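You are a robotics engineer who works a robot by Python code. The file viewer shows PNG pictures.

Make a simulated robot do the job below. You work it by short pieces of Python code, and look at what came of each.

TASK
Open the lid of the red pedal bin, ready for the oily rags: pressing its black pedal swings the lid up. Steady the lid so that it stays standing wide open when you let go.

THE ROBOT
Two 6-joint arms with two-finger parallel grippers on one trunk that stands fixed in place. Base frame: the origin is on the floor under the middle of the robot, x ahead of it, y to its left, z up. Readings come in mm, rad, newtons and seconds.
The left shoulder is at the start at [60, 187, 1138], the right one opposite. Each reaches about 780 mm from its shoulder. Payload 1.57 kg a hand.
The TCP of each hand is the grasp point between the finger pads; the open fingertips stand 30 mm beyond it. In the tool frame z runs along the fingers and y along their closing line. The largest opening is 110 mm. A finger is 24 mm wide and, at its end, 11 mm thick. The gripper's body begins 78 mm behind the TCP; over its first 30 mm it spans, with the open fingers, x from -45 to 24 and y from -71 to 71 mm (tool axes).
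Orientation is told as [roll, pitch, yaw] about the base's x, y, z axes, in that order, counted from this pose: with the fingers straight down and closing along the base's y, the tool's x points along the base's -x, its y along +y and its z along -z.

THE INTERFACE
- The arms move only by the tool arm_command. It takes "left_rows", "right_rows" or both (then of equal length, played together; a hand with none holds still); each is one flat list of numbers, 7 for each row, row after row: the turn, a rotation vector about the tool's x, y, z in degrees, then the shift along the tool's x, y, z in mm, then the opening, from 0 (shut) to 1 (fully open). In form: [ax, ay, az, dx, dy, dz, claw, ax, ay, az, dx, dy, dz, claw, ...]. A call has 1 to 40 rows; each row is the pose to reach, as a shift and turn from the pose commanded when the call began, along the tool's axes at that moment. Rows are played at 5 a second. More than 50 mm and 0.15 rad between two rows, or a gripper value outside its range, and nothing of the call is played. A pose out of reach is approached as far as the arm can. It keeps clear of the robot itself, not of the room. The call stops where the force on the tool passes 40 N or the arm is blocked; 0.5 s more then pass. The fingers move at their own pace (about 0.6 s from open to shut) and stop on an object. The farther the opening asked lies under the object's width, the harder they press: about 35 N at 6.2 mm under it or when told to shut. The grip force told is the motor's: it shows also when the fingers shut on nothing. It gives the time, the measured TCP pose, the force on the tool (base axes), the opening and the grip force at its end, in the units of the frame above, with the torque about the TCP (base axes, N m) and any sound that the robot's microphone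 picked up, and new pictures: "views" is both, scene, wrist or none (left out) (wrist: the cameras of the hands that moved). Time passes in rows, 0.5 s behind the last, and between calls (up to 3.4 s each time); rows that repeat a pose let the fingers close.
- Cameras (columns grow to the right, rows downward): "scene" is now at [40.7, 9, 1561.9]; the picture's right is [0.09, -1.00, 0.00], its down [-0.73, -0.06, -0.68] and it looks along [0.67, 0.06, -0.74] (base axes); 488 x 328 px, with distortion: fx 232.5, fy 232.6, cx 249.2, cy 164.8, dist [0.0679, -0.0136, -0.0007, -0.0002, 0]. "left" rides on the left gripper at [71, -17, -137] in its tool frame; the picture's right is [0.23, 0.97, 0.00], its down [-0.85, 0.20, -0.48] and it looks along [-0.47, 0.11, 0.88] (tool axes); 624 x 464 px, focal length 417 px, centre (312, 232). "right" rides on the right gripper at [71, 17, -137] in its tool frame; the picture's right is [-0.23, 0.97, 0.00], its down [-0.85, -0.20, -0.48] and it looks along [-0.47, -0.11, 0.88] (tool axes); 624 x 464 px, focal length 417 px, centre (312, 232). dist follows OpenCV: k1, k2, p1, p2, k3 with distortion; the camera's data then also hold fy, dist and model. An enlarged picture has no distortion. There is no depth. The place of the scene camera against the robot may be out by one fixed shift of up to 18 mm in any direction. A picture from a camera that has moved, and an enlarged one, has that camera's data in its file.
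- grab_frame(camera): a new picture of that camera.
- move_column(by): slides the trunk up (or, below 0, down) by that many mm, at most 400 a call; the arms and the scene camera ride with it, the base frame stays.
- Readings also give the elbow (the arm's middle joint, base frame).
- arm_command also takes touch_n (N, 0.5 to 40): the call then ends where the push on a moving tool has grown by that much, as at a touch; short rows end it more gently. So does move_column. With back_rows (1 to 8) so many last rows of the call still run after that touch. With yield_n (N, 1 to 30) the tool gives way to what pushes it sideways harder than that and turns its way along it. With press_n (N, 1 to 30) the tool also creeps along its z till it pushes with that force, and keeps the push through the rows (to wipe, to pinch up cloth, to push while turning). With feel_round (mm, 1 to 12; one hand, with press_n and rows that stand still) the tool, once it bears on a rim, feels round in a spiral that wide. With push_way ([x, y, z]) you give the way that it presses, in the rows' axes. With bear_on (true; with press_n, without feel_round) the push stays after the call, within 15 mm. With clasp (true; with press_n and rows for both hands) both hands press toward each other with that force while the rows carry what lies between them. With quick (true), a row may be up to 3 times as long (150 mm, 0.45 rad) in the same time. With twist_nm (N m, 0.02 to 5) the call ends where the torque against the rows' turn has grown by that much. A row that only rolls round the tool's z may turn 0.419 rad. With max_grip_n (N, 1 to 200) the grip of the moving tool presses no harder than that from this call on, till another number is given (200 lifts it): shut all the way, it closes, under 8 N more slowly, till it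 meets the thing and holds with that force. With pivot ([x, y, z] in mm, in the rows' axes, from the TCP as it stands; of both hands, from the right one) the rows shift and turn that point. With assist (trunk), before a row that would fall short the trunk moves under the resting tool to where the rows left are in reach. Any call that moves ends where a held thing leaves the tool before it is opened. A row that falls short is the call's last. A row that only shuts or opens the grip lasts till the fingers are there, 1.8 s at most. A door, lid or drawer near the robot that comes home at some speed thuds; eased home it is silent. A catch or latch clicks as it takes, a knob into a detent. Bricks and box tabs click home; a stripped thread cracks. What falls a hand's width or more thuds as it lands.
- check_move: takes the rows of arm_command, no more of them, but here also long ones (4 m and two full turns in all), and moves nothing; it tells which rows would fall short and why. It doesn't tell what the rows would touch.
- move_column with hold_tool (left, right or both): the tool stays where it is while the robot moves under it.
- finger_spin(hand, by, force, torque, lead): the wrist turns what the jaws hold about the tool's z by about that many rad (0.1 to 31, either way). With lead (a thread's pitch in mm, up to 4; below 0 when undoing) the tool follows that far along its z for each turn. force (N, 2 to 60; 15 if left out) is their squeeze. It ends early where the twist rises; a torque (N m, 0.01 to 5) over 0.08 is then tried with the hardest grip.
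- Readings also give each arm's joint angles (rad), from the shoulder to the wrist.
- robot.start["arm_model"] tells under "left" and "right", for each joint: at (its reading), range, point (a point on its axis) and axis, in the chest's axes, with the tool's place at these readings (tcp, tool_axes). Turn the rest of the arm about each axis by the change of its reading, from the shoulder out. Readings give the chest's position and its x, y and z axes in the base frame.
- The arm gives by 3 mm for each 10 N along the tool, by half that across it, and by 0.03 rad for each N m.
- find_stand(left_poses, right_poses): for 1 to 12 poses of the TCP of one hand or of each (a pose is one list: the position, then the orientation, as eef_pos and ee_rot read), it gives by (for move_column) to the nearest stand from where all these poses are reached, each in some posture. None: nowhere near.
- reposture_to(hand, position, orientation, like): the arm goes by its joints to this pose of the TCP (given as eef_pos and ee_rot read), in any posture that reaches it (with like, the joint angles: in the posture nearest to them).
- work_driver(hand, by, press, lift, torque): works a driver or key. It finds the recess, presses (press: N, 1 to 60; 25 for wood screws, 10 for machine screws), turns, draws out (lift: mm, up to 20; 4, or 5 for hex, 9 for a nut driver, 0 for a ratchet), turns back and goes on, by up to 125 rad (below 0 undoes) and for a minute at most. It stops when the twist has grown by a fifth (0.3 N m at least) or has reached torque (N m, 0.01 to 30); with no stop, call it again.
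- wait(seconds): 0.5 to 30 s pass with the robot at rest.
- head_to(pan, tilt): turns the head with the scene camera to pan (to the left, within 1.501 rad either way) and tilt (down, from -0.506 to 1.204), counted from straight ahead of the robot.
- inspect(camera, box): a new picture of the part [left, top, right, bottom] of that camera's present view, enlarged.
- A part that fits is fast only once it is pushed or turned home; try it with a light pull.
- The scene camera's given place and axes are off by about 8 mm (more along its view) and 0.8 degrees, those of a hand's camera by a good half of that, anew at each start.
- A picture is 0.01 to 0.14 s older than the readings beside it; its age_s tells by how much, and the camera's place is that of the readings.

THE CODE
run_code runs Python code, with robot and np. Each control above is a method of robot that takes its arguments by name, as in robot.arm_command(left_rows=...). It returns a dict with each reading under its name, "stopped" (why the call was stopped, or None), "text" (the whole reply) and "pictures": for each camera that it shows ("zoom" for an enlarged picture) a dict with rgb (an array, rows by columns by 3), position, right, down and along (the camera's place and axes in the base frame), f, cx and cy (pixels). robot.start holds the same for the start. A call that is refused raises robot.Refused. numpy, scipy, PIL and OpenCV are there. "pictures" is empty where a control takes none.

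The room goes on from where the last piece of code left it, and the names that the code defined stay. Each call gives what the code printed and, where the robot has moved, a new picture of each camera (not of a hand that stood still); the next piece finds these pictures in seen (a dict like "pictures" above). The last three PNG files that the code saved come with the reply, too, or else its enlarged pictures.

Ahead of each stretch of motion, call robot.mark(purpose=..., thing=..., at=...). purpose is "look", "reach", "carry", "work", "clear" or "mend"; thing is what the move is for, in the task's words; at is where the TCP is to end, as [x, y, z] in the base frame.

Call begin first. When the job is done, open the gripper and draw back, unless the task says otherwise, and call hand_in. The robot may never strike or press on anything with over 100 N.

Request:
begin()

```text
The code runs in /workdir/runs/start0.
clock: 0.0
left_eef_pos: [472.7, 268.7, 1234.6]
left_ee_rot: [0.001, 0.0, -0.002]
left_contact_force: [0.4, -0.3, 0.3]
left_ft_torque: [0.0, 0.03, 0.02]
left_grip_width: 110.1
left_grip_force: 0.0
left_joint angles: [0.195, 0.674, 0.0, 0.457, 0.0, 2.007, -0.197]
left_elbow: [260.5, 225.4, 1342.6]
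right_eef_pos: [433.7, -179.8, 1246.8]
right_ee_rot: [-0.001, 0.001, 0.0]
right_contact_force: [-0.4, -0.6, -0.2]
right_ft_torque: [0.0, 0.01, 0.02]
right_grip_width: 110.2
right_grip_force: 0.2
right_joint angles: [-0.019, 0.387, 0.0, 0.909, 0.0, 1.843, 0.021]
right_elbow: [199.7, -186.2, 1390.5]
trunk travel left (down, up): [-666.0, 324.0]
chest position: [2.4, 0.4, 1138.2]
chest axes: [[1.0, -0.0002, -0.0015], [0.0002, 1.0, -0.0003], [0.0015, 0.0003, 1.0]]
head pan, tilt: [0.087, 0.826]
at 0 s; pictures: scene, right, left
```

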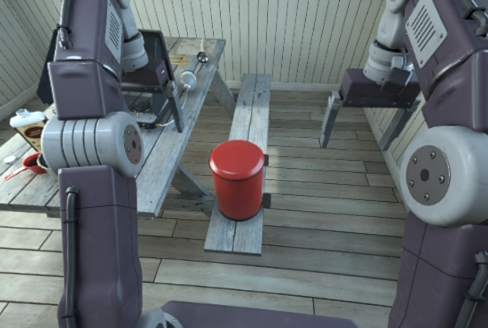

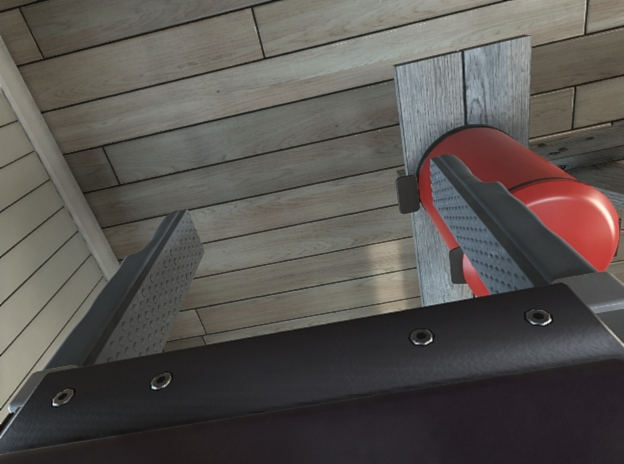

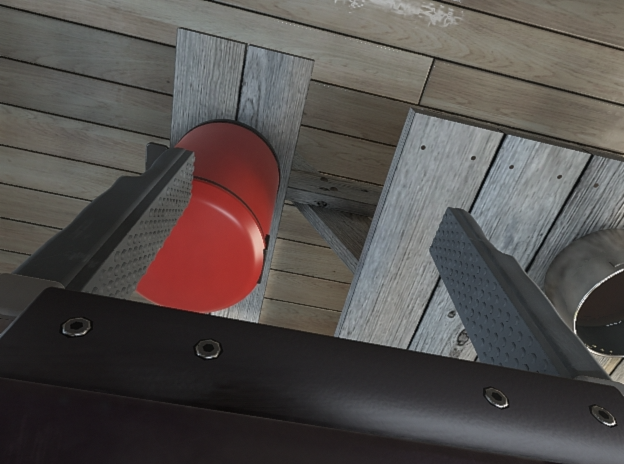

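```python
print(robot.start.keys())
for k,v in robot.start['pictures'].items():
    print(k,{a:b for a,b in v.items() if a!='rgb'})
print(robot.start['arm_model'])
z1=robot.inspect(camera='scene',box=[190,130,290,240])
z2=robot.inspect(camera='right',box=[380,100,624,320])
z3=robot.inspect(camera='left',box=[110,100,330,330])
from PIL import Image
for i,z in enumerate([z1,z2,z3]):
    p=z['pictures']['zoom']; print({a:b for a,b in p.items() if a!='rgb'}, p['rgb'].shape)
    Image.fromarray(p['rgb']).save(f'z{i}.png')
```

```text
dict_keys(['stopped', 'text', 'clock', 'left_eef_pos', 'left_ee_rot', 'left_contact_force', 'left_ft_torque', 'left_grip_width', 'left_grip_force', 'left_joint angles', 'left_elbow', 'right_eef_pos', 'right_ee_rot', 'right_contact_force', 'right_ft_torque', 'right_grip_width', 'right_grip_force', 'right_joint angles', 'right_elbow', 'trunk travel left (down, up)', 'chest position', 'chest axes', 'head pan, tilt', 'pictures', 'arm_model'])
scene {'position': array([  40.7,    9. , 1561.9]), 'right': array([ 8.730e-02, -9.962e-01,  1.000e-04]), 'down': array([-0.7332, -0.0644, -0.6769]), 'along': array([ 0.6743,  0.059 , -0.7361]), 'f': 232.5, 'cx': 249.2, 'cy': 164.8, 'fy': 232.6, 'dist': array([ 0.0679, -0.0136, -0.0007, -0.0002,  0.    ]), 'model': 'radial', 'age_s': 0.021}
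right {'position': array([ 362.5, -163.3, 1382.9]), 'right': array([ 2.282e-01,  9.737e-01, -6.000e-04]), 'down': array([ 0.8551, -0.2001,  0.4783]), 'along': array([ 0.4655, -0.1096, -0.8782]), 'f': 416.8, 'cx': 312.0, 'cy': 232.0, 'age_s': 0.019}
left {'position': array([ 400. ,  252.8, 1370.6]), 'right': array([-0.225 ,  0.9744, -0.001 ]), 'down': array([0.8547, 0.1978, 0.48  ]), 'along': array([ 0.4679,  0.1072, -0.8773]), 'f': 416.8, 'cx': 312.0, 'cy': 232.0, 'age_s': 0.043}
{'left': {'at': [0.19618, 0.6744, 0.0, 0.4564, 0.00017, 2.00713, -0.19792], 'range': [[-2.25147, 2.25147], [-0.31416, 2.70526], [0.0, 0.0], [0.03491, 2.56563], [-2.86234, 2.86234], [-0.95993, 2.00713], [-3.00197, 3.00197]], 'point': [[58.4, 187.1, -99.5], [58.3, 187.1, 0.5], [110.7, 197.5, 67.5], [258.5, 226.9, 203.1], [315.8, 238.3, 267.7], [467.3, 268.4, 340.7], [467.7, 268.4, 270.7]], 'axis': [[-0.0015, -0.0003, 1.0], [-0.1949, 0.9808, 0.0], [0.0, 0.0, 0.0], [-0.1949, 0.9808, 0.0], [-0.8867, -0.1763, -0.4273], [-0.1948, 0.9808, -0.0003], [-0.0052, -0.0008, 1.0]], 'slides': [False, False, False, False, False, False, False], 'tcp': [468.6, 268.6, 97.7], 'tool_axes': [[-1.0, 0.0018, -0.0052], [0.0017, 1.0, 0.0008], [0.0052, 0.0008, -1.0]]}, 'right': {'at': [-0.02007, 0.38711, 0.0, 0.91001, -0.00017, 1.84377, 0.02007], 'range': [[-2.25147, 2.25147], [-0.31416, 2.70526], [0.0, 0.0], [0.03491, 2.56563], [-2.86234, 2.86234], [-0.95993, 2.00713], [-3.00197, 3.00197]], 'point': [[58.4, -187.6, -99.6], [58.3, -187.7, 0.4], [90.5, -187.0, 79.8], [196.6, -185.0, 252.5], [264.9, -183.6, 306.5], [429.4, -180.3, 352.9], [429.5, -180.3, 282.9]], 'axis': [[0.0015, 0.0003, -1.0], [-0.02, 0.9998, 0.0002], [0.0, 0.0, 0.0], [-0.02, 0.9998, 0.0002], [0.9622, 0.0192, 0.2717], [-0.02, 0.9998, 0.0001], [0.0021, 0.0002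, -1.0]], 'slides': [False, False, False, False, False, False, False], 'tcp': [429.9, -180.3, 109.9], 'tool_axes': [[-1.0, 0.0002, -0.0021], [0.0002, 1.0, 0.0002], [0.0021, 0.0002, -1.0]]}}
{'position': array([  40.7,    9. , 1561.9]), 'right': array([ 8.730e-02, -9.962e-01,  1.000e-04]), 'down': array([-0.7332, -0.0644, -0.6769]), 'along': array([ 0.6743,  0.059 , -0.7361]), 'f': 695.8, 'cx': 271.1, 'cy': 103.8, 'age_s': 0.021} (327, 488, 3)
{'position': array([ 362.5, -163.3, 1382.9]), 'right': array([ 2.282e-01,  9.737e-01, -6.000e-04]), 'down': array([ 0.8551, -0.2001,  0.4783]), 'along': array([ 0.4655, -0.1096, -0.8782]), 'f': 879.0, 'cx': -34.0, 'cy': 278.4, 'age_s': 0.019} (464, 624, 3)
{'position': array([ 400. ,  252.8, 1370.6]), 'right': array([-0.225 ,  0.9744, -0.001 ]), 'down': array([0.8547, 0.1978, 0.48  ]), 'along': array([ 0.4679,  0.1072, -0.8773]), 'f': 840.8, 'cx': 497.6, 'cy': 266.3, 'age_s': 0.043} (464, 624, 3)
at 0 s; pictures: z0.png, z1.png, z2.png
```

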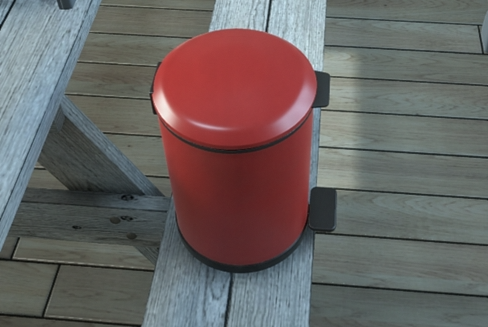

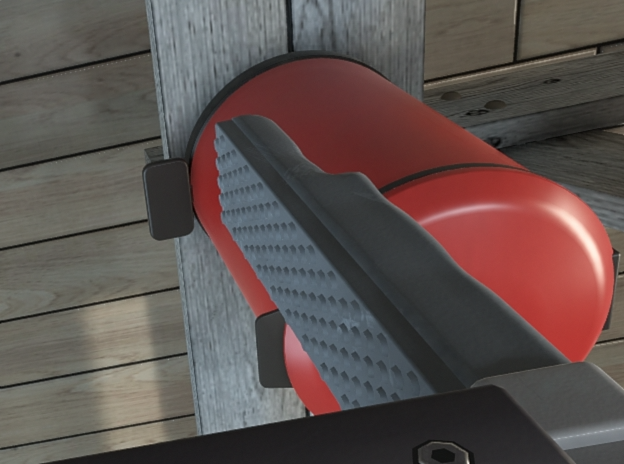

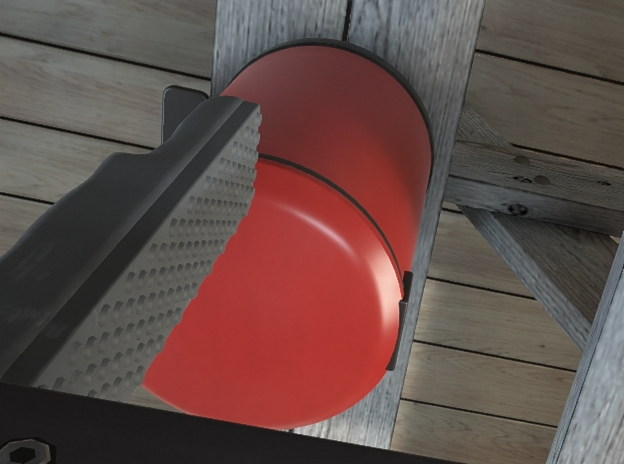

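```python
Z={}
Z['s_ped']=robot.inspect(camera='scene',box=[235,175,295,225])['pictures']['zoom']
Z['s_lid']=robot.inspect(camera='scene',box=[200,132,280,186])['pictures']['zoom']
Z['r_ped']=robot.inspect(camera='right',box=[370,150,470,230])['pictures']['zoom']
Z['r_tab']=robot.inspect(camera='right',box=[420,225,520,305])['pictures']['zoom']
Z['l_hin']=robot.inspect(camera='left',box=[215,215,315,295])['pictures']['zoom']
Z['l_ped']=robot.inspect(camera='left',box=[120,120,220,200])['pictures']['zoom']
Z['s']=z1['pictures']['zoom'];Z['r']=z2['pictures']['zoom'];Z['l']=z3['pictures']['zoom']
def sv(k,sc=2):
    im=Image.fromarray(Z[k]['rgb']); im=im.resize((im.width*sc,im.height*sc),Image.LANCZOS); im.save(k+'.png')
for k in Z: print(k,Z[k]['f'],Z[k]['cx'],Z[k]['cy'],Z[k]['rgb'].shape)
for k in ['s_ped','s_lid','r_ped']: sv(k)
```

```text
s_ped 1529.2 140.3 -67.0 (327, 488, 3)
s_lid 1412.9 299.4 198.6 (327, 488, 3)
r_ped 2417.3 -314.4 475.6 (464, 624, 3)
r_tab 2417.3 -604.4 40.6 (464, 624, 3)
l_hin 2417.3 584.6 98.6 (464, 624, 3)
l_ped 2417.3 1135.6 649.6 (464, 624, 3)
s 695.8 271.1 103.8 (327, 488, 3)
r 879.0 -34.0 278.4 (464, 624, 3)
l 840.8 497.6 266.3 (464, 624, 3)
at 0 s; pictures: s_ped.png, s_lid.png, r_ped.png
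```

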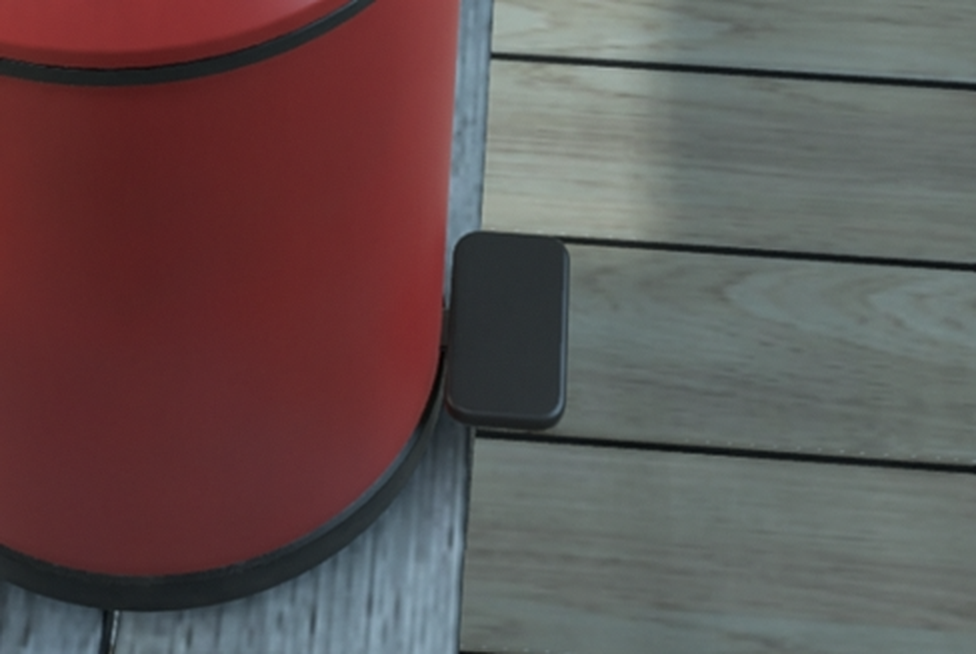

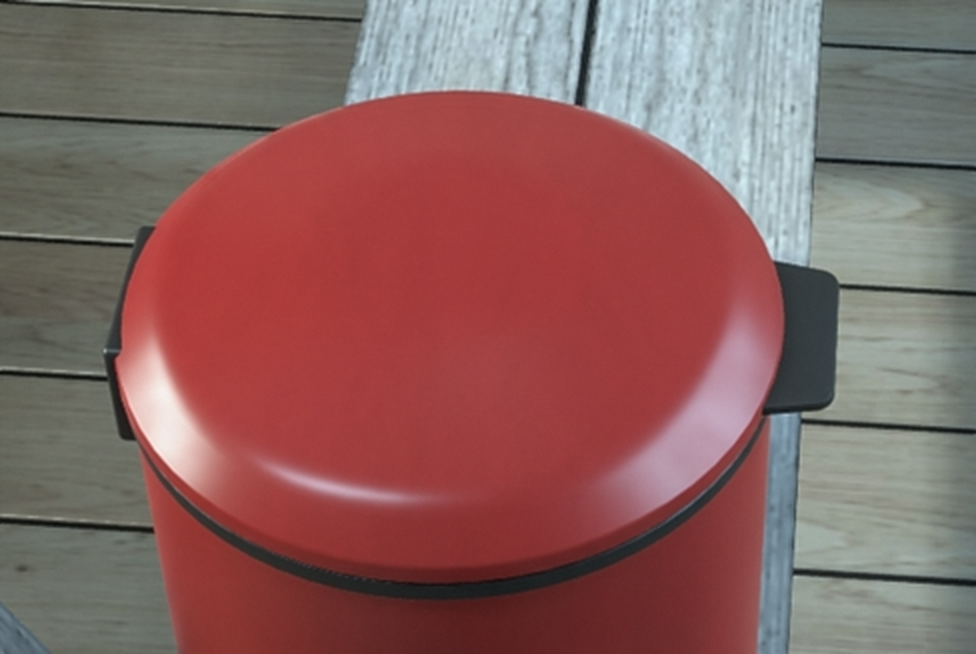

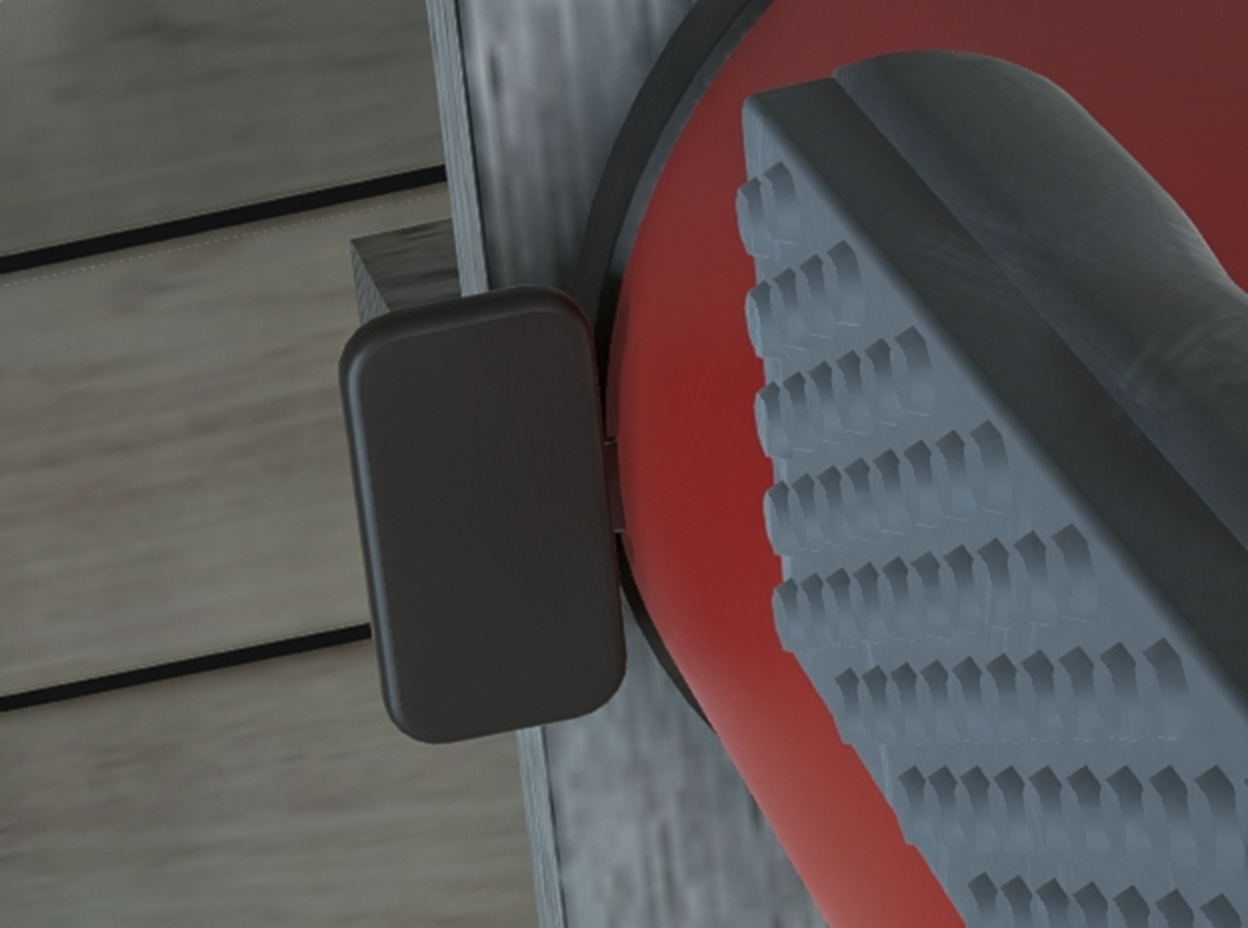

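```python
for k in ['r_tab','l_hin','l_ped']: sv(k)
```

```text
at 0 s; pictures: r_tab.png, l_hin.png, l_ped.png
```

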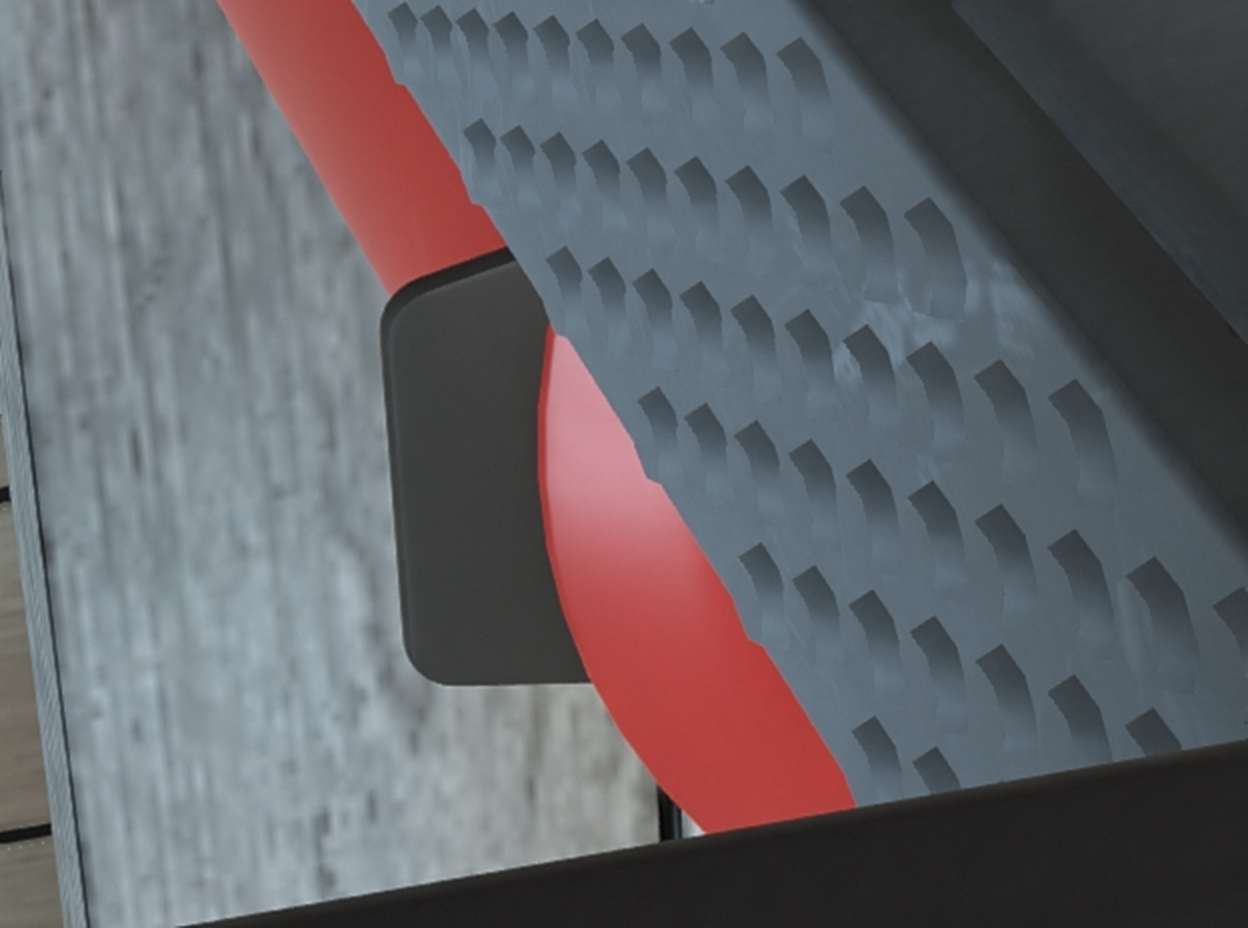

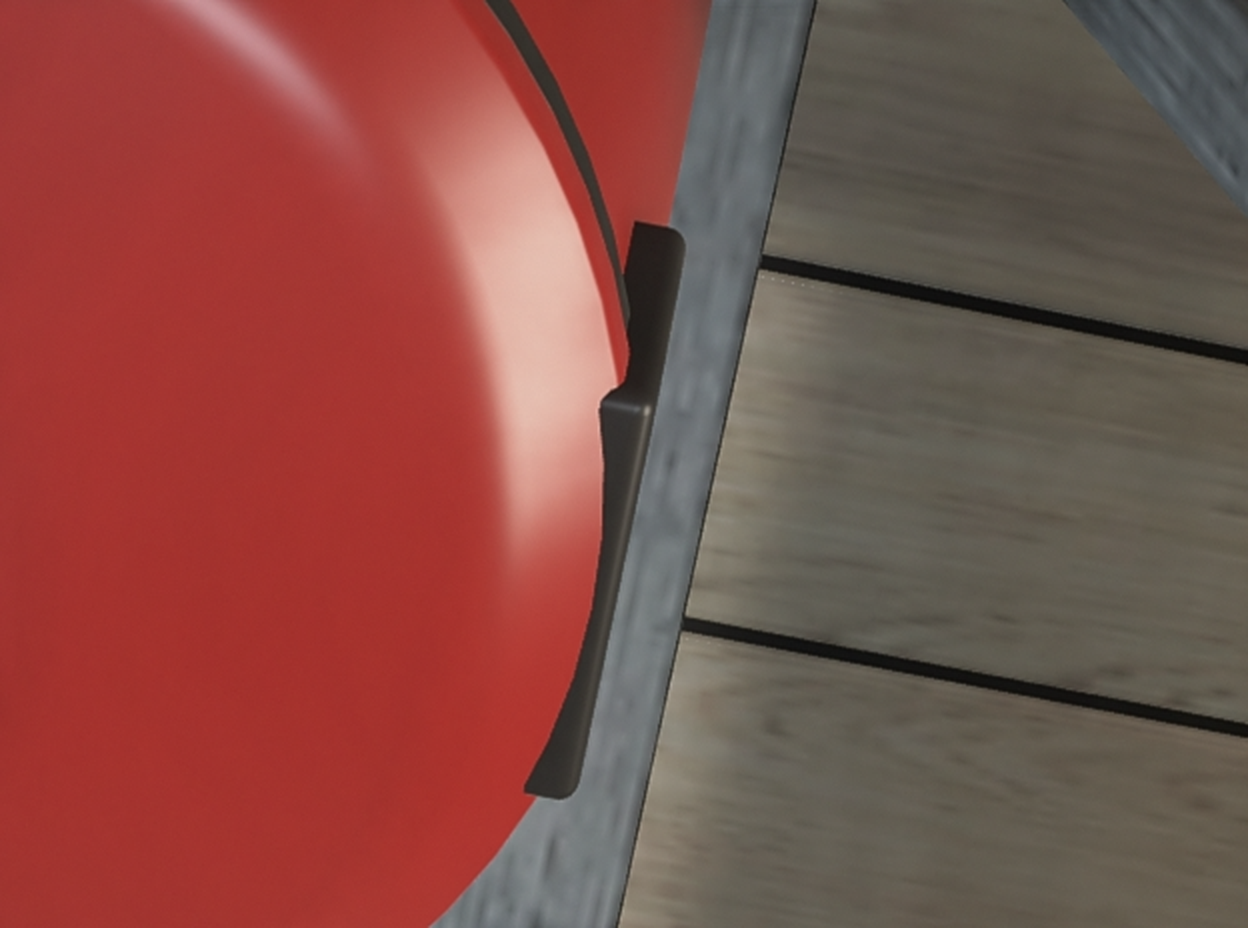

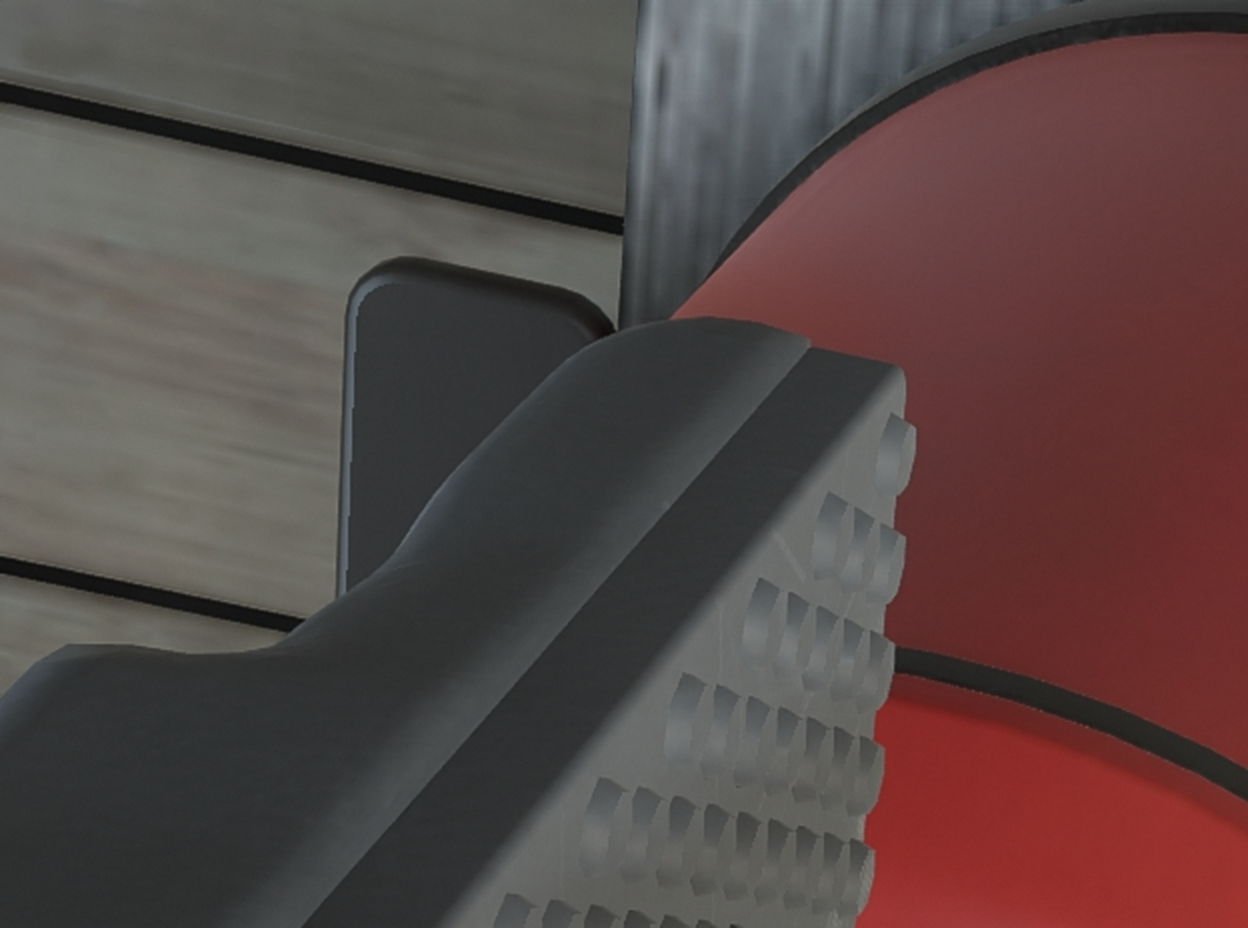

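```python
def ray(p,u,v,sc=1):
    u=u/sc;v=v/sc
    d=p['right']*(u-p['cx'])/p['f']+p['down']*(v-p['cy'])/p['f']+p['along']
    return np.array(p['position'],float),d/np.linalg.norm(d)
def tri(rs):
    A=np.zeros((3,3));b=np.zeros(3)
    for o,d in rs:
        M=np.eye(3)-np.outer(d,d);A+=M;b+=M@o
    x=np.linalg.solve(A,b)
    return x.round(1),[round(float(np.linalg.norm(np.cross(x-o,d))),1) for o,d in rs]
def onz(r,z):
    o,d=r; return (o+d*(z-o[2])/d[2]).round(1)
def proj(p,X):
    X=np.atleast_2d(X)-p['position']
    w=X@p['along']
    return np.c_[p['cx']+p['f']*(X@p['right'])/w,p['cy']+p['f']*(X@p['down'])/w]
R=lambda k,u,v,sc=2:ray(Z[k],u,v,sc)
print('ped near outer',tri([R('s_ped',556,412),R('r_ped',362,345),R('l_ped',365,288)]), tri([R('r_ped',362,345),R('l_ped',365,288)]))
print('ped near inner',tri([R('s_ped',455,408),R('r_ped',578,312),R('l_ped',590,325)]), tri([R('r_ped',578,312),R('l_ped',590,325)]))
print('ped far outer',tri([R('s_ped',562,243),R('r_ped',405,732)]))
print('ped far inner',tri([R('s_ped',461,238),R('r_ped',615,700)]))
print('tab near outer',tri([R('s_lid',830,403),R('r_tab',398,305)]))
print('tab far outer',tri([R('s_lid',835,276),R('r_tab',418,675)]))
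print('hinge near top',tri([R('s_lid',106,351),R('l_hin',650,405)]))
print('hinge far top',tri([R('s_lid',140,228),R('l_hin',574,795)]))
print('hinge near bot',tri([R('s_lid',121,437),R('l_hin',683,232)]))
P=robot.start['pictures']
print('bench corner -y',tri([ray(P['right'],395,65),ray(P['left'],179,28)]))
print('bench corner +y',tri([ray(P['right'],531,35),ray(P['left'],314,60)]))
```

```text
ped near outer (array([761.5, -47.9, 445. ]), [2.7, 5.4, 3.6]) (array([761.2, -48.5, 448.5]), [4.4, 4.4])
ped near inner (array([761. ,  -4.4, 445.3]), [3.5, 8.4, 5.4]) (array([760.1,  -4.9, 451.6]), [6.8, 6.8])
ped far outer (array([878.5, -47.3, 404. ]), [1.5, 1.5])
ped far inner (array([884.7,   0. , 395.4]), [2.8, 2.8])
tab near outer (array([786. , -14.7, 755.9]), [1.9, 1.9])
tab far outer (array([860.1, -15. , 751. ]), [1.3, 1.3])
hinge near top (array([763.7, 260.6, 781.1]), [0.3, 0.3])
hinge far top (array([834.8, 261.7, 778.2]), [0.8, 0.8])
hinge near bot (array([762.1, 260.6, 733.5]), [0.1, 0.1])
bench corner -y (array([511.9, -11.2, 396.9]), [5.7, 5.7])
bench corner +y (array([513.1, 278.7, 401.9]), [10.3, 10.3])
at 0 s; pictures: none, as the robot has not moved
```

```python
Z['s_b']=robot.inspect(camera='scene',box=[130,180,300,300])['pictures']['zoom']
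Z['r_b']=robot.inspect(camera='right',box=[370,0,624,170])['pictures']['zoom']
Z['l_b']=robot.inspect(camera='left',box=[160,0,460,200])['pictures']['zoom']
for k in ['s_b','r_b','l_b']: sv(k)
```

```text
at 0 s; pictures: s_b.png, r_b.png, l_b.png
```

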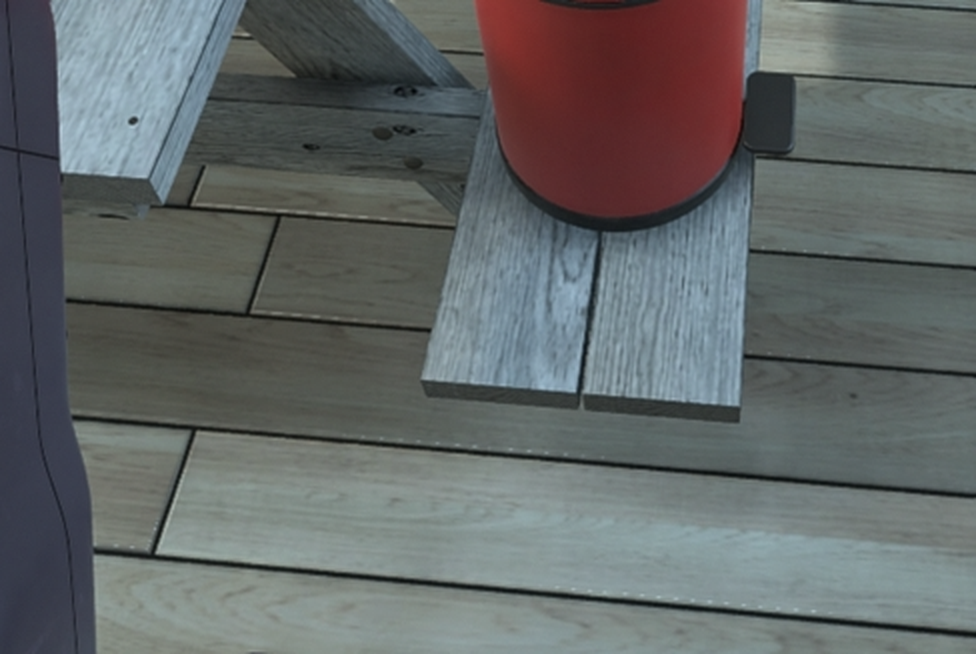

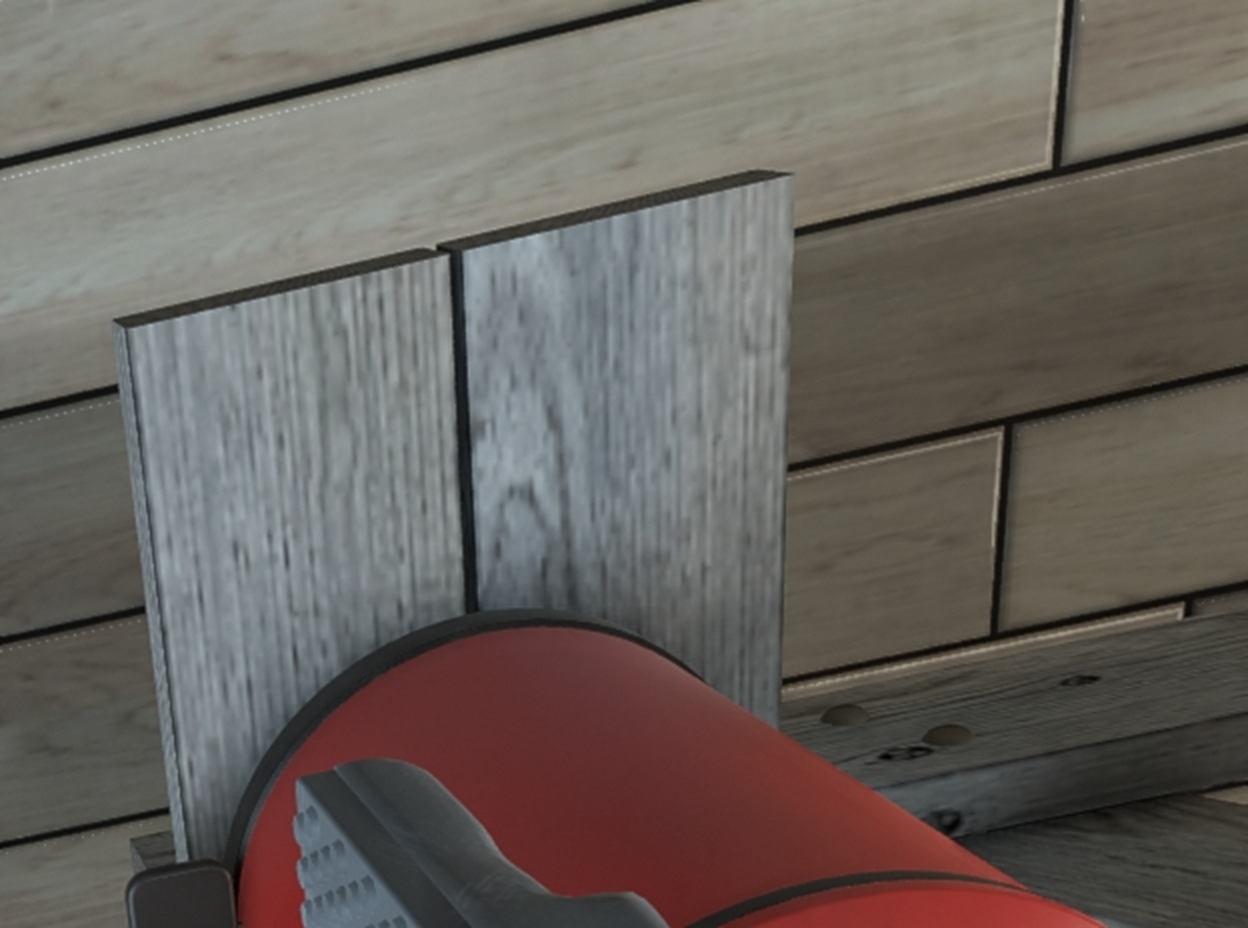

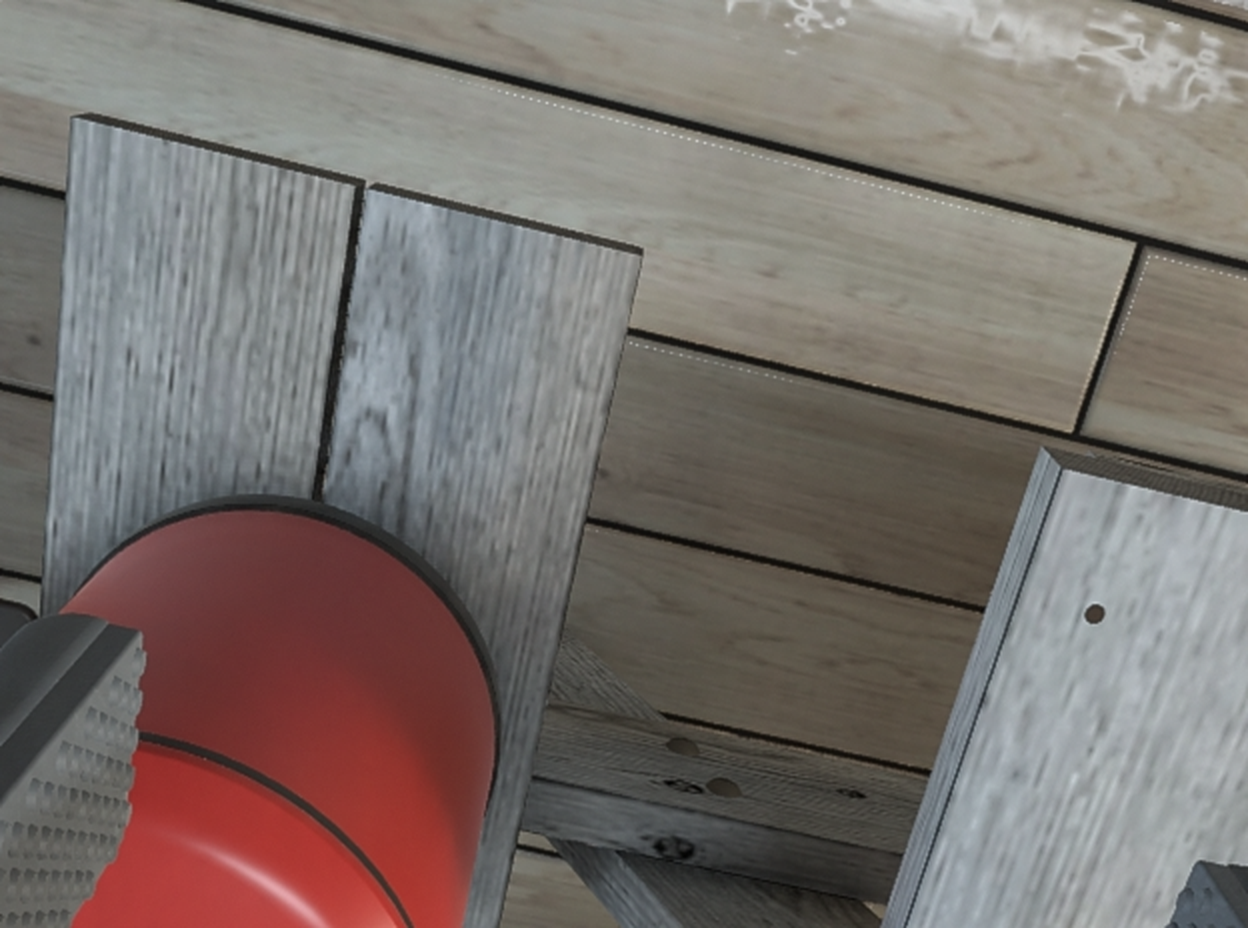

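```python
from scipy.optimize import least_squares
from scipy.spatial.transform import Rotation as Rot
obs={
'bench_r':[('s_b',741,405),('r_b',129,329),('l_b',71,119)],
'bench_l':[('s_b',421,380),('r_b',794,175),('l_b',643,255)],
'bench_m1':[('s_b',584,393),('r_b',449,255),('l_b',357,187)],
'bench_m2':[('s_b',579,393),('r_b',463,252),('l_b',369,190)],
'bolt1':[('s_b',413,163),('r_b',845,715),('l_b',682,746)],
'bolt2':[('s_b',382,133),('r_b',948,735),('l_b',724,787)],
'knot':[('s_b',311,147),('r_b',1080,680),('l_b',851,794)],
'knot2':[('s_b',405,91),('r_b',945,822),('l_b',674,848)],
'f1':[('s_b',194,429),('r_b',1057,171),('l_b',1076,436)],
'f2':[('s_b',154,555),('l_b',1141,241)],
'f3':[('s_b',249,314),('r_b',1008,424)],
'f4':[('s_b',279,214),('r_b',995,636)],
'tabl':[('s_b',150,178),('l_b',1061,468)],
'tnail':[('s_b',133,121),('l_b',1095,614)],
'ped_no':[('s_ped',556,412),('r_ped',365,350),('l_ped',365,290)],
'ped_ni':[('s_ped',455,405),('r_ped',572,316)],
'ped_fo':[('s_ped',562,243),('r_ped',405,732)],
'ped_fi':[('s_ped',461,238),('r_ped',615,700)],
'tab_n':[('s_lid',830,403),('r_tab',400,310)],
'tab_f':[('s_lid',835,276),('r_tab',418,675)],
'h_nt':[('s_lid',106,351),('l_hin',650,405)],
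'h_ft':[('s_lid',140,228),('l_hin',574,795)],
'h_nb':[('s_lid',121,437),('l_hin',683,232)],
}
names=list(obs)
X0=np.array([tri([R(*o) for o in obs[n]])[0] for n in names])
ci={'s':0,'r':1,'l':2}
def adj(p,c):
    q=dict(p);M=Rot.from_rotvec(c[3:]).as_matrix()
    q['position']=p['position']+c[:3]
    for a in ('right','down','along'): q[a]=M@p[a]
    return q
def res(x):
    C=x[:18].reshape(3,6);X=x[18:].reshape(-1,3);r=[]
    for n,Xi in zip(names,X):
        for k,u,v in obs[n]:
            q=adj(Z[k],C[ci[k[0]]]); s=0.0007*q['f']
            r+=list((proj(q,Xi)[0]-[u/2,v/2])/s)
        if n[0]=='f': r.append(Xi[2]/2)
    D=dict(zip(names,X))
    for a,b in [('bench_r','bench_l'),('ped_no','ped_fo'),('ped_ni','ped_fi'),('tab_n','tab_f'),('h_nt','h_ft')]:
        r.append((D[a][2]-D[b][2])/1)
    r+=list(C[0,:3]/9)+list(C[0,3:]/0.009)
    for i in (1,2): r+=list(C[i,:3]/3)+list(C[i,3:]/0.005)
    return np.array(r)
s=least_squares(res,np.r_[np.zeros(18),X0.ravel()],x_scale='jac')
C=s.x[:18].reshape(3,6);D=dict(zip(names,s.x[18:].reshape(-1,3)))
np.set_printoptions(suppress=True,precision=4,linewidth=150)
print(C,s.cost)
cov=np.linalg.inv(s.jac.T@s.jac);sd=np.sqrt(np.diag(cov))[18:].reshape(-1,3)
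for n,e in zip(names,sd): print(n,D[n].round(1),e.round(1))
```

```text
[[ 7.2266  2.3469 -8.4232  0.0051 -0.0066 -0.0048]
 [-2.8879  0.1071  4.7665  0.0105  0.0054  0.0109]
 [ 2.085  -0.3677 -3.5816 -0.0036 -0.0036 -0.0063]] 25.90148373573953
bench_r [506.3  -4.7 444.5] [3.8 3.5 3.7]
bench_l [506.3 275.8 444.1] [3.8 3.8 3.7]
bench_m1 [506.5 132.8 442.8] [3.8 3.6 3.9]
bench_m2 [506.6 138.4 442.4] [3.8 3.6 3.9]
bolt1 [804.3 370.  312.8] [4.7 4.5 4. ]
bolt2 [804.6 395.7 367.1] [4.6 4.4 3.9]
knot [806.  482.9 328.5] [4.8 4.7 3.8]
knot2 [828.6 368.8 417.4] [4.5 4.3 3.9]
f1 [609.1 641.4  -0.8] [5.5 5.5 1.9]
f2 [466.5 639.8  -0. ] [5.3 5.4 1.9]
f3 [757.4 621.3   0.4] [5.7 5.6 1.9]
f4 [900.2 623.6   0.3] [6.1 5.7 1.9]
tabl [505.6 424.2 758.3] [3.3 3.7 4.7]
tnail [552.3 454.1 757.2] [3.5 3.8 4.8]
ped_no [743.4 -39.3 488.3] [4.  3.6 4. ]
ped_ni [747.8   2.8 480.7] [4.3 3.6 4.9]
ped_fo [828.1 -40.8 488.1] [4.4 3.7 4.1]
ped_fi [833.9   3.2 480.5] [4.7 3.7 4.9]
tab_n [757.4 -11.1 794.7] [4.1 3.  4.6]
tab_f [822.7 -12.1 794.6] [4.6 3.1 4.6]
h_nt [752.5 255.4 804.3] [3.8 3.2 4.2]
h_ft [819.1 255.8 804.2] [4.2 3.3 4.2]
h_nb [750.5 255.3 759.5] [4.  3.3 4.5]
at 0 s; pictures: none, as the robot has not moved
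```

```python
from PIL import ImageDraw
A=lambda k:adj(Z[k],C[ci[k[0]]])
def circ(c,r,n=90):
    t=np.linspace(0,2*np.pi,n);return np.c_[c[0]+r*np.cos(t),c[1]+r*np.sin(t),np.full(n,c[2])]
def overlay(p,curves,name,sc=2):
    im=Image.fromarray(p['rgb']); im=im.resize((im.width*sc,im.height*sc),Image.LANCZOS);d=ImageDraw.Draw(im)
    for cv in curves:
        uv=proj(p,cv)*sc
        for a in uv: d.ellipse([a[0]-1.5,a[1]-1.5,a[0]+1.5,a[1]+1.5],fill=(0,255,0))
    im.save(name+'.png')
cv=[circ([787,131,444],122),circ([787,131,790],121)]
for k in 'srl': overlay(A(k),cv,'o'+k)
for k,pts in {'r_ped':[(345,370),(385,715),(590,330),(625,660),(450,300),(510,733)]}.items():
    for u,v in pts: print(onz(ray(A(k),u,v,2),484))
```

```text
[747.7 -42.8 484. ]
[825.4 -44.2 484. ]
[750.1   5.8 484. ]
[823.9   5.6 484. ]
[737.6 -20.7 484. ]
[835.3 -19.4 484. ]
at 0 s; pictures: os.png, or.png, ol.png
```

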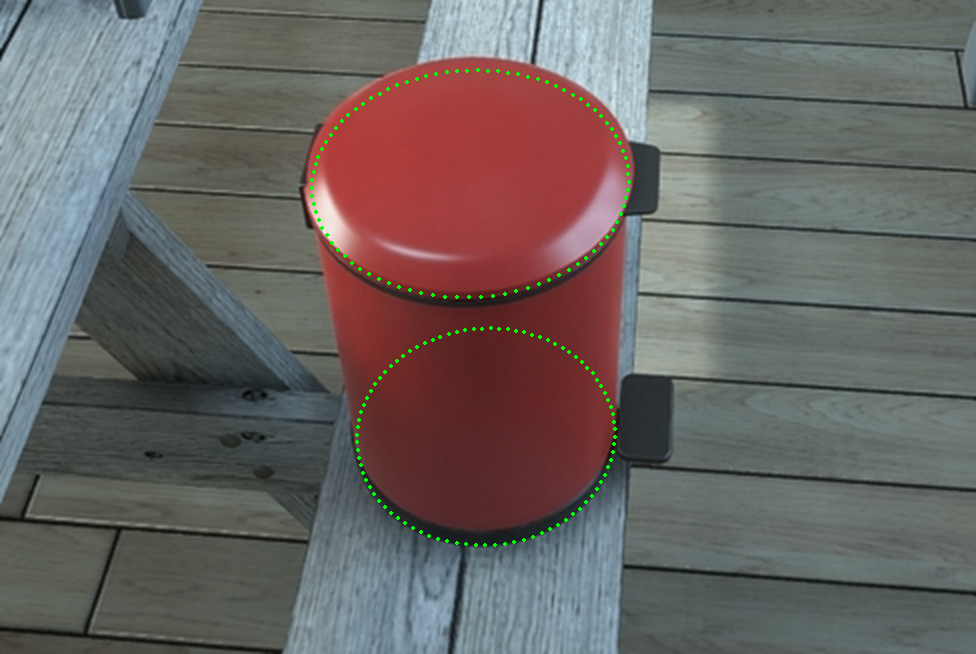

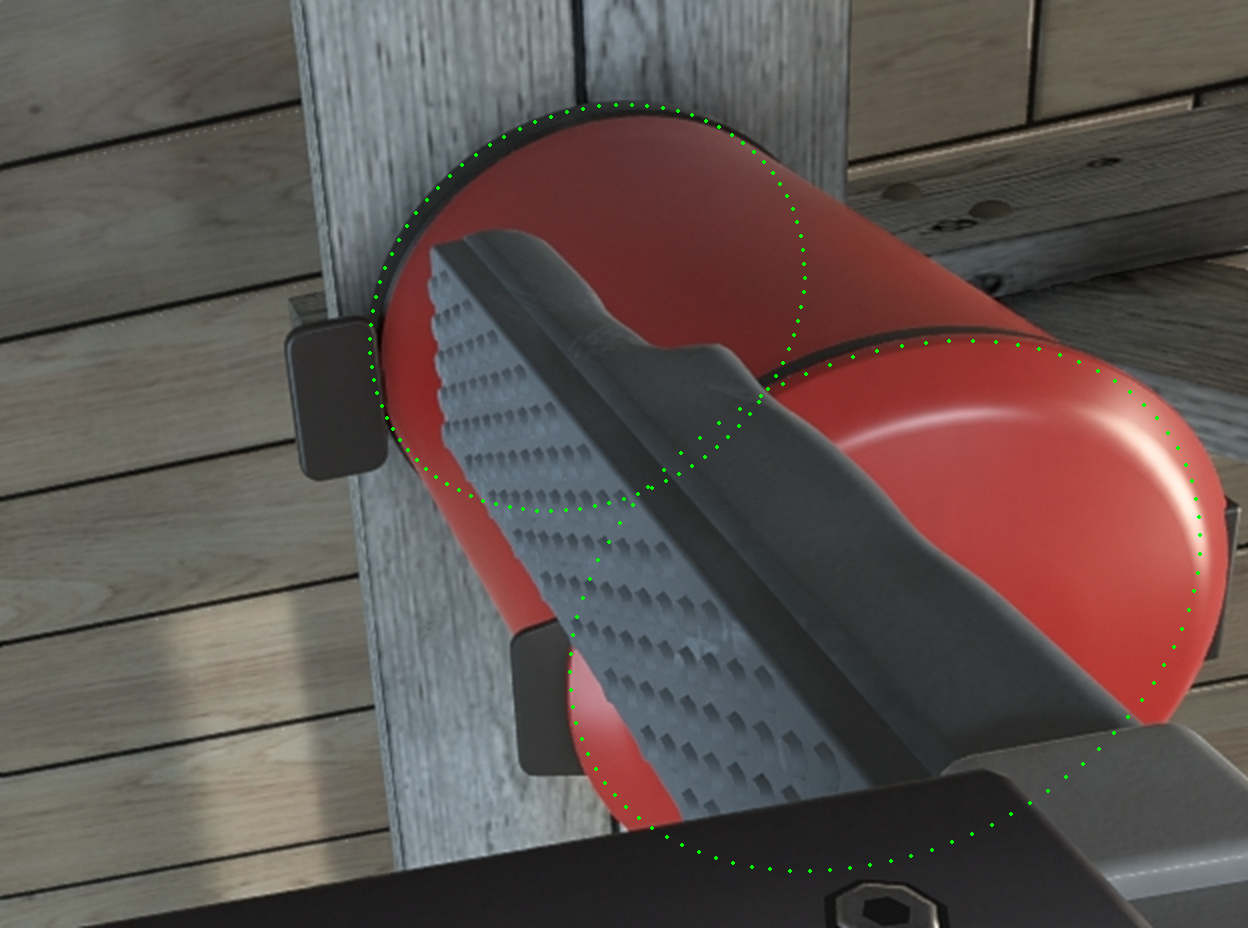

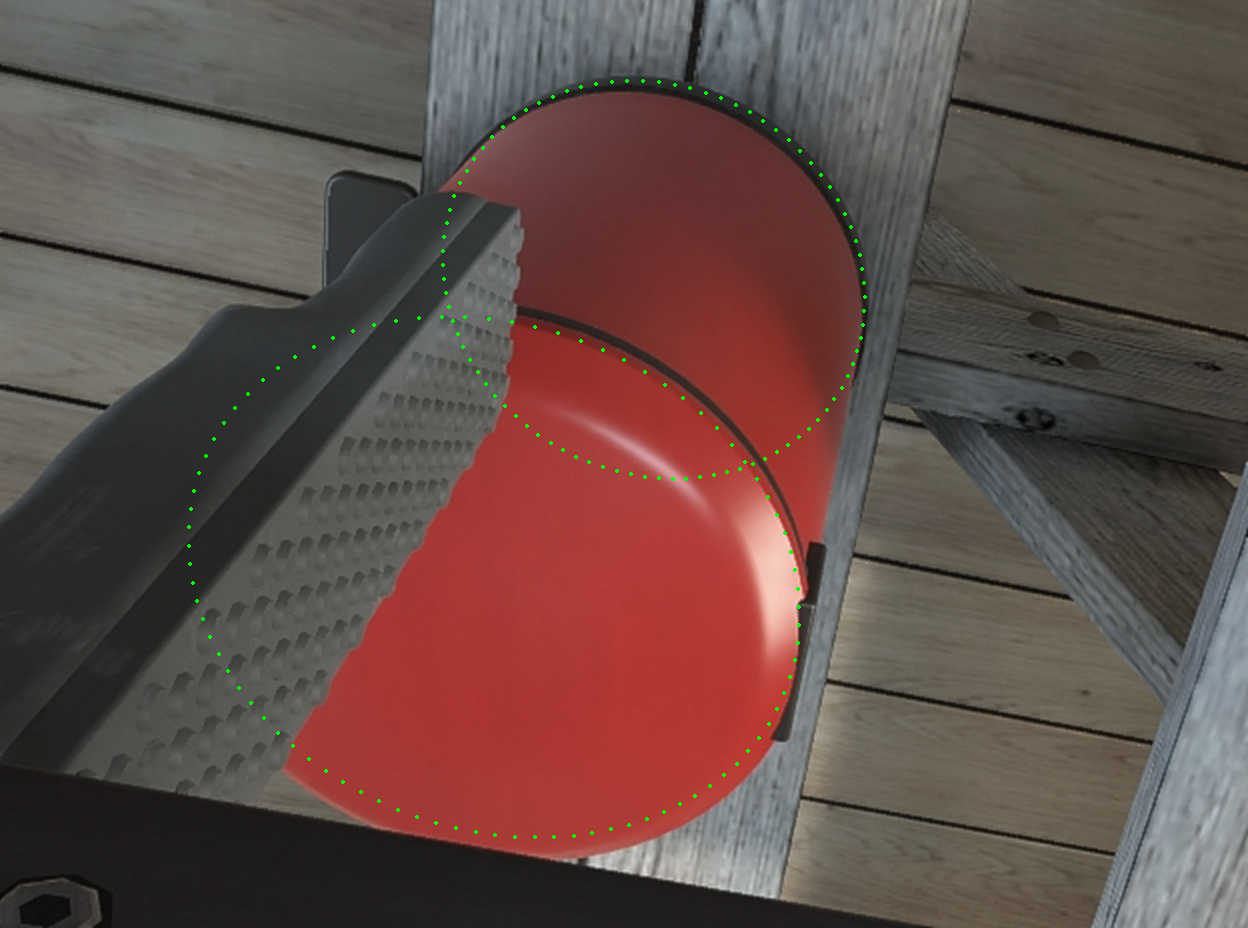

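```python
from scipy.spatial.transform import Slerp
R0=np.diag([-1.,1,-1])
def RM(rpy): return Rot.from_euler('xyz',rpy).as_matrix()@R0
rad=np.radians
rp=[0,rad(-55),rad(15)]
print(robot.find_stand(right_poses=[[758,-28,547]+rp,[758,-28,470]+rp],left_poses=[[590,200,915,0,rad(-85),0],[690,200,915,0,rad(-85),0],[690,290,915,0,rad(-85),0]])['text'])
AM=robot.start['arm_model']
def fk(h,q):
    m=AM[h];T=np.eye(4);pts=[]
    for a,p,ax,qi in zip(m['at'],m['point'],m['axis'],q):
        p=np.array(p);ax=np.array(ax);pts.append(T[:3,:3]@p+T[:3,3])
        if np.linalg.norm(ax)<.5: continue
        M=np.eye(4);M[:3,:3]=Rot.from_rotvec(ax/np.linalg.norm(ax)*(qi-a)).as_matrix();M[:3,3]=p-M[:3,:3]@p;T=T@M
    return T[:3,:3]@np.array(m['tcp'])+T[:3,3],T[:3,:3]@np.array(m['tool_axes']).T,np.array(pts)
def ik(h,pos,Rm,chest,q0=None):
    m=AM[h];idx=[0,1,3,4,5,6];rg=np.array(m['range'])[idx]
    q0=np.array(m['at'] if q0 is None else q0)
    def f(x):
        q=np.zeros(7);q[idx]=x;p,Rr,_=fk(h,q)
        return np.r_[p+chest-pos,200*Rot.from_matrix(Rr.T@Rm).as_rotvec()]
    s=least_squares(f,np.clip(q0[idx],rg[:,0]+1e-3,rg[:,1]-1e-3),bounds=(rg[:,0],rg[:,1]));q=np.zeros(7);q[idx]=s.x
    return q,np.linalg.norm(s.fun)
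ch=np.array([2.4,0.4,738.2])
for z in (547,510,470): print(ik('right',np.array([758,-28,z]),RM(rp),ch))
for p in ([590,200,915],[690,200,915],[690,290,915]): print(ik('left',np.array(p),RM([0,rad(-85),0]),ch))
```

```text
by: None
(array([-0.2102,  1.288 ,  0.    ,  0.823 ,  0.5266,  0.0841, -0.5548]), np.float64(2.7214909630308926e-13))
(array([-0.2102,  1.3909,  0.    ,  0.7533,  0.8175,  0.0579, -0.8465]), np.float64(3.2031818814941933e-12))
(array([-0.2102,  1.5316,  0.    ,  0.6106,  0.7936,  0.0593, -0.8225]), np.float64(6.80122840739583e-13))
(array([ 0.0436,  0.0565,  0.    ,  1.9939, -0.1141, -0.393 ,  0.1016]), np.float64(3.9897496939694855e-13))
(array([ 0.0324,  0.3926,  0.    ,  1.5263, -0.1258, -0.2612,  0.1187]), np.float64(2.6870165525818374e-13))
(array([ 0.2583,  0.4398,  0.    ,  1.4515,  2.2819,  0.3427, -2.335 ]), np.float64(1.972244131380999e-13))
at 0 s; pictures: scene
```

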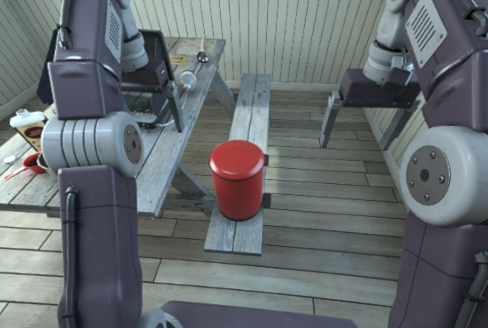

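```python
for pit in (-45,-50,-55,-65):
  for x in (735,758):
    rp=[0,rad(pit),rad(13)]
    print(pit,x,[robot.find_stand(right_poses=[[x,-28,z]+rp])['text'] for z in (547,480)])
for p in ([590,200,915],[690,200,915],[690,290,915]):
  print(p,[robot.find_stand(left_poses=[p+[0,rad(pit),0]])['text'] for pit in (-70,-85,-100)])
```

```text
-45 735 ['by: None', 'by: None']
-45 758 ['by: None', 'by: None']
-50 735 ['by: -400.0', 'by: -500.0']
-50 758 ['by: None', 'by: None']
-55 735 ['by: -400.0', 'by: -500.0']
-55 758 ['by: None', 'by: None']
-65 735 ['by: -500.0', 'by: -500.0']
-65 758 ['by: -500.0', 'by: -500.0']
[590, 200, 915] ['by: -200.0', 'by: -300.0', 'by: -400.0']
[690, 200, 915] ['by: 0.0', 'by: -200.0', 'by: -400.0']
[690, 290, 915] ['by: -100.0', 'by: -100.0', 'by: -200.0']
at 0 s; pictures: scene
```

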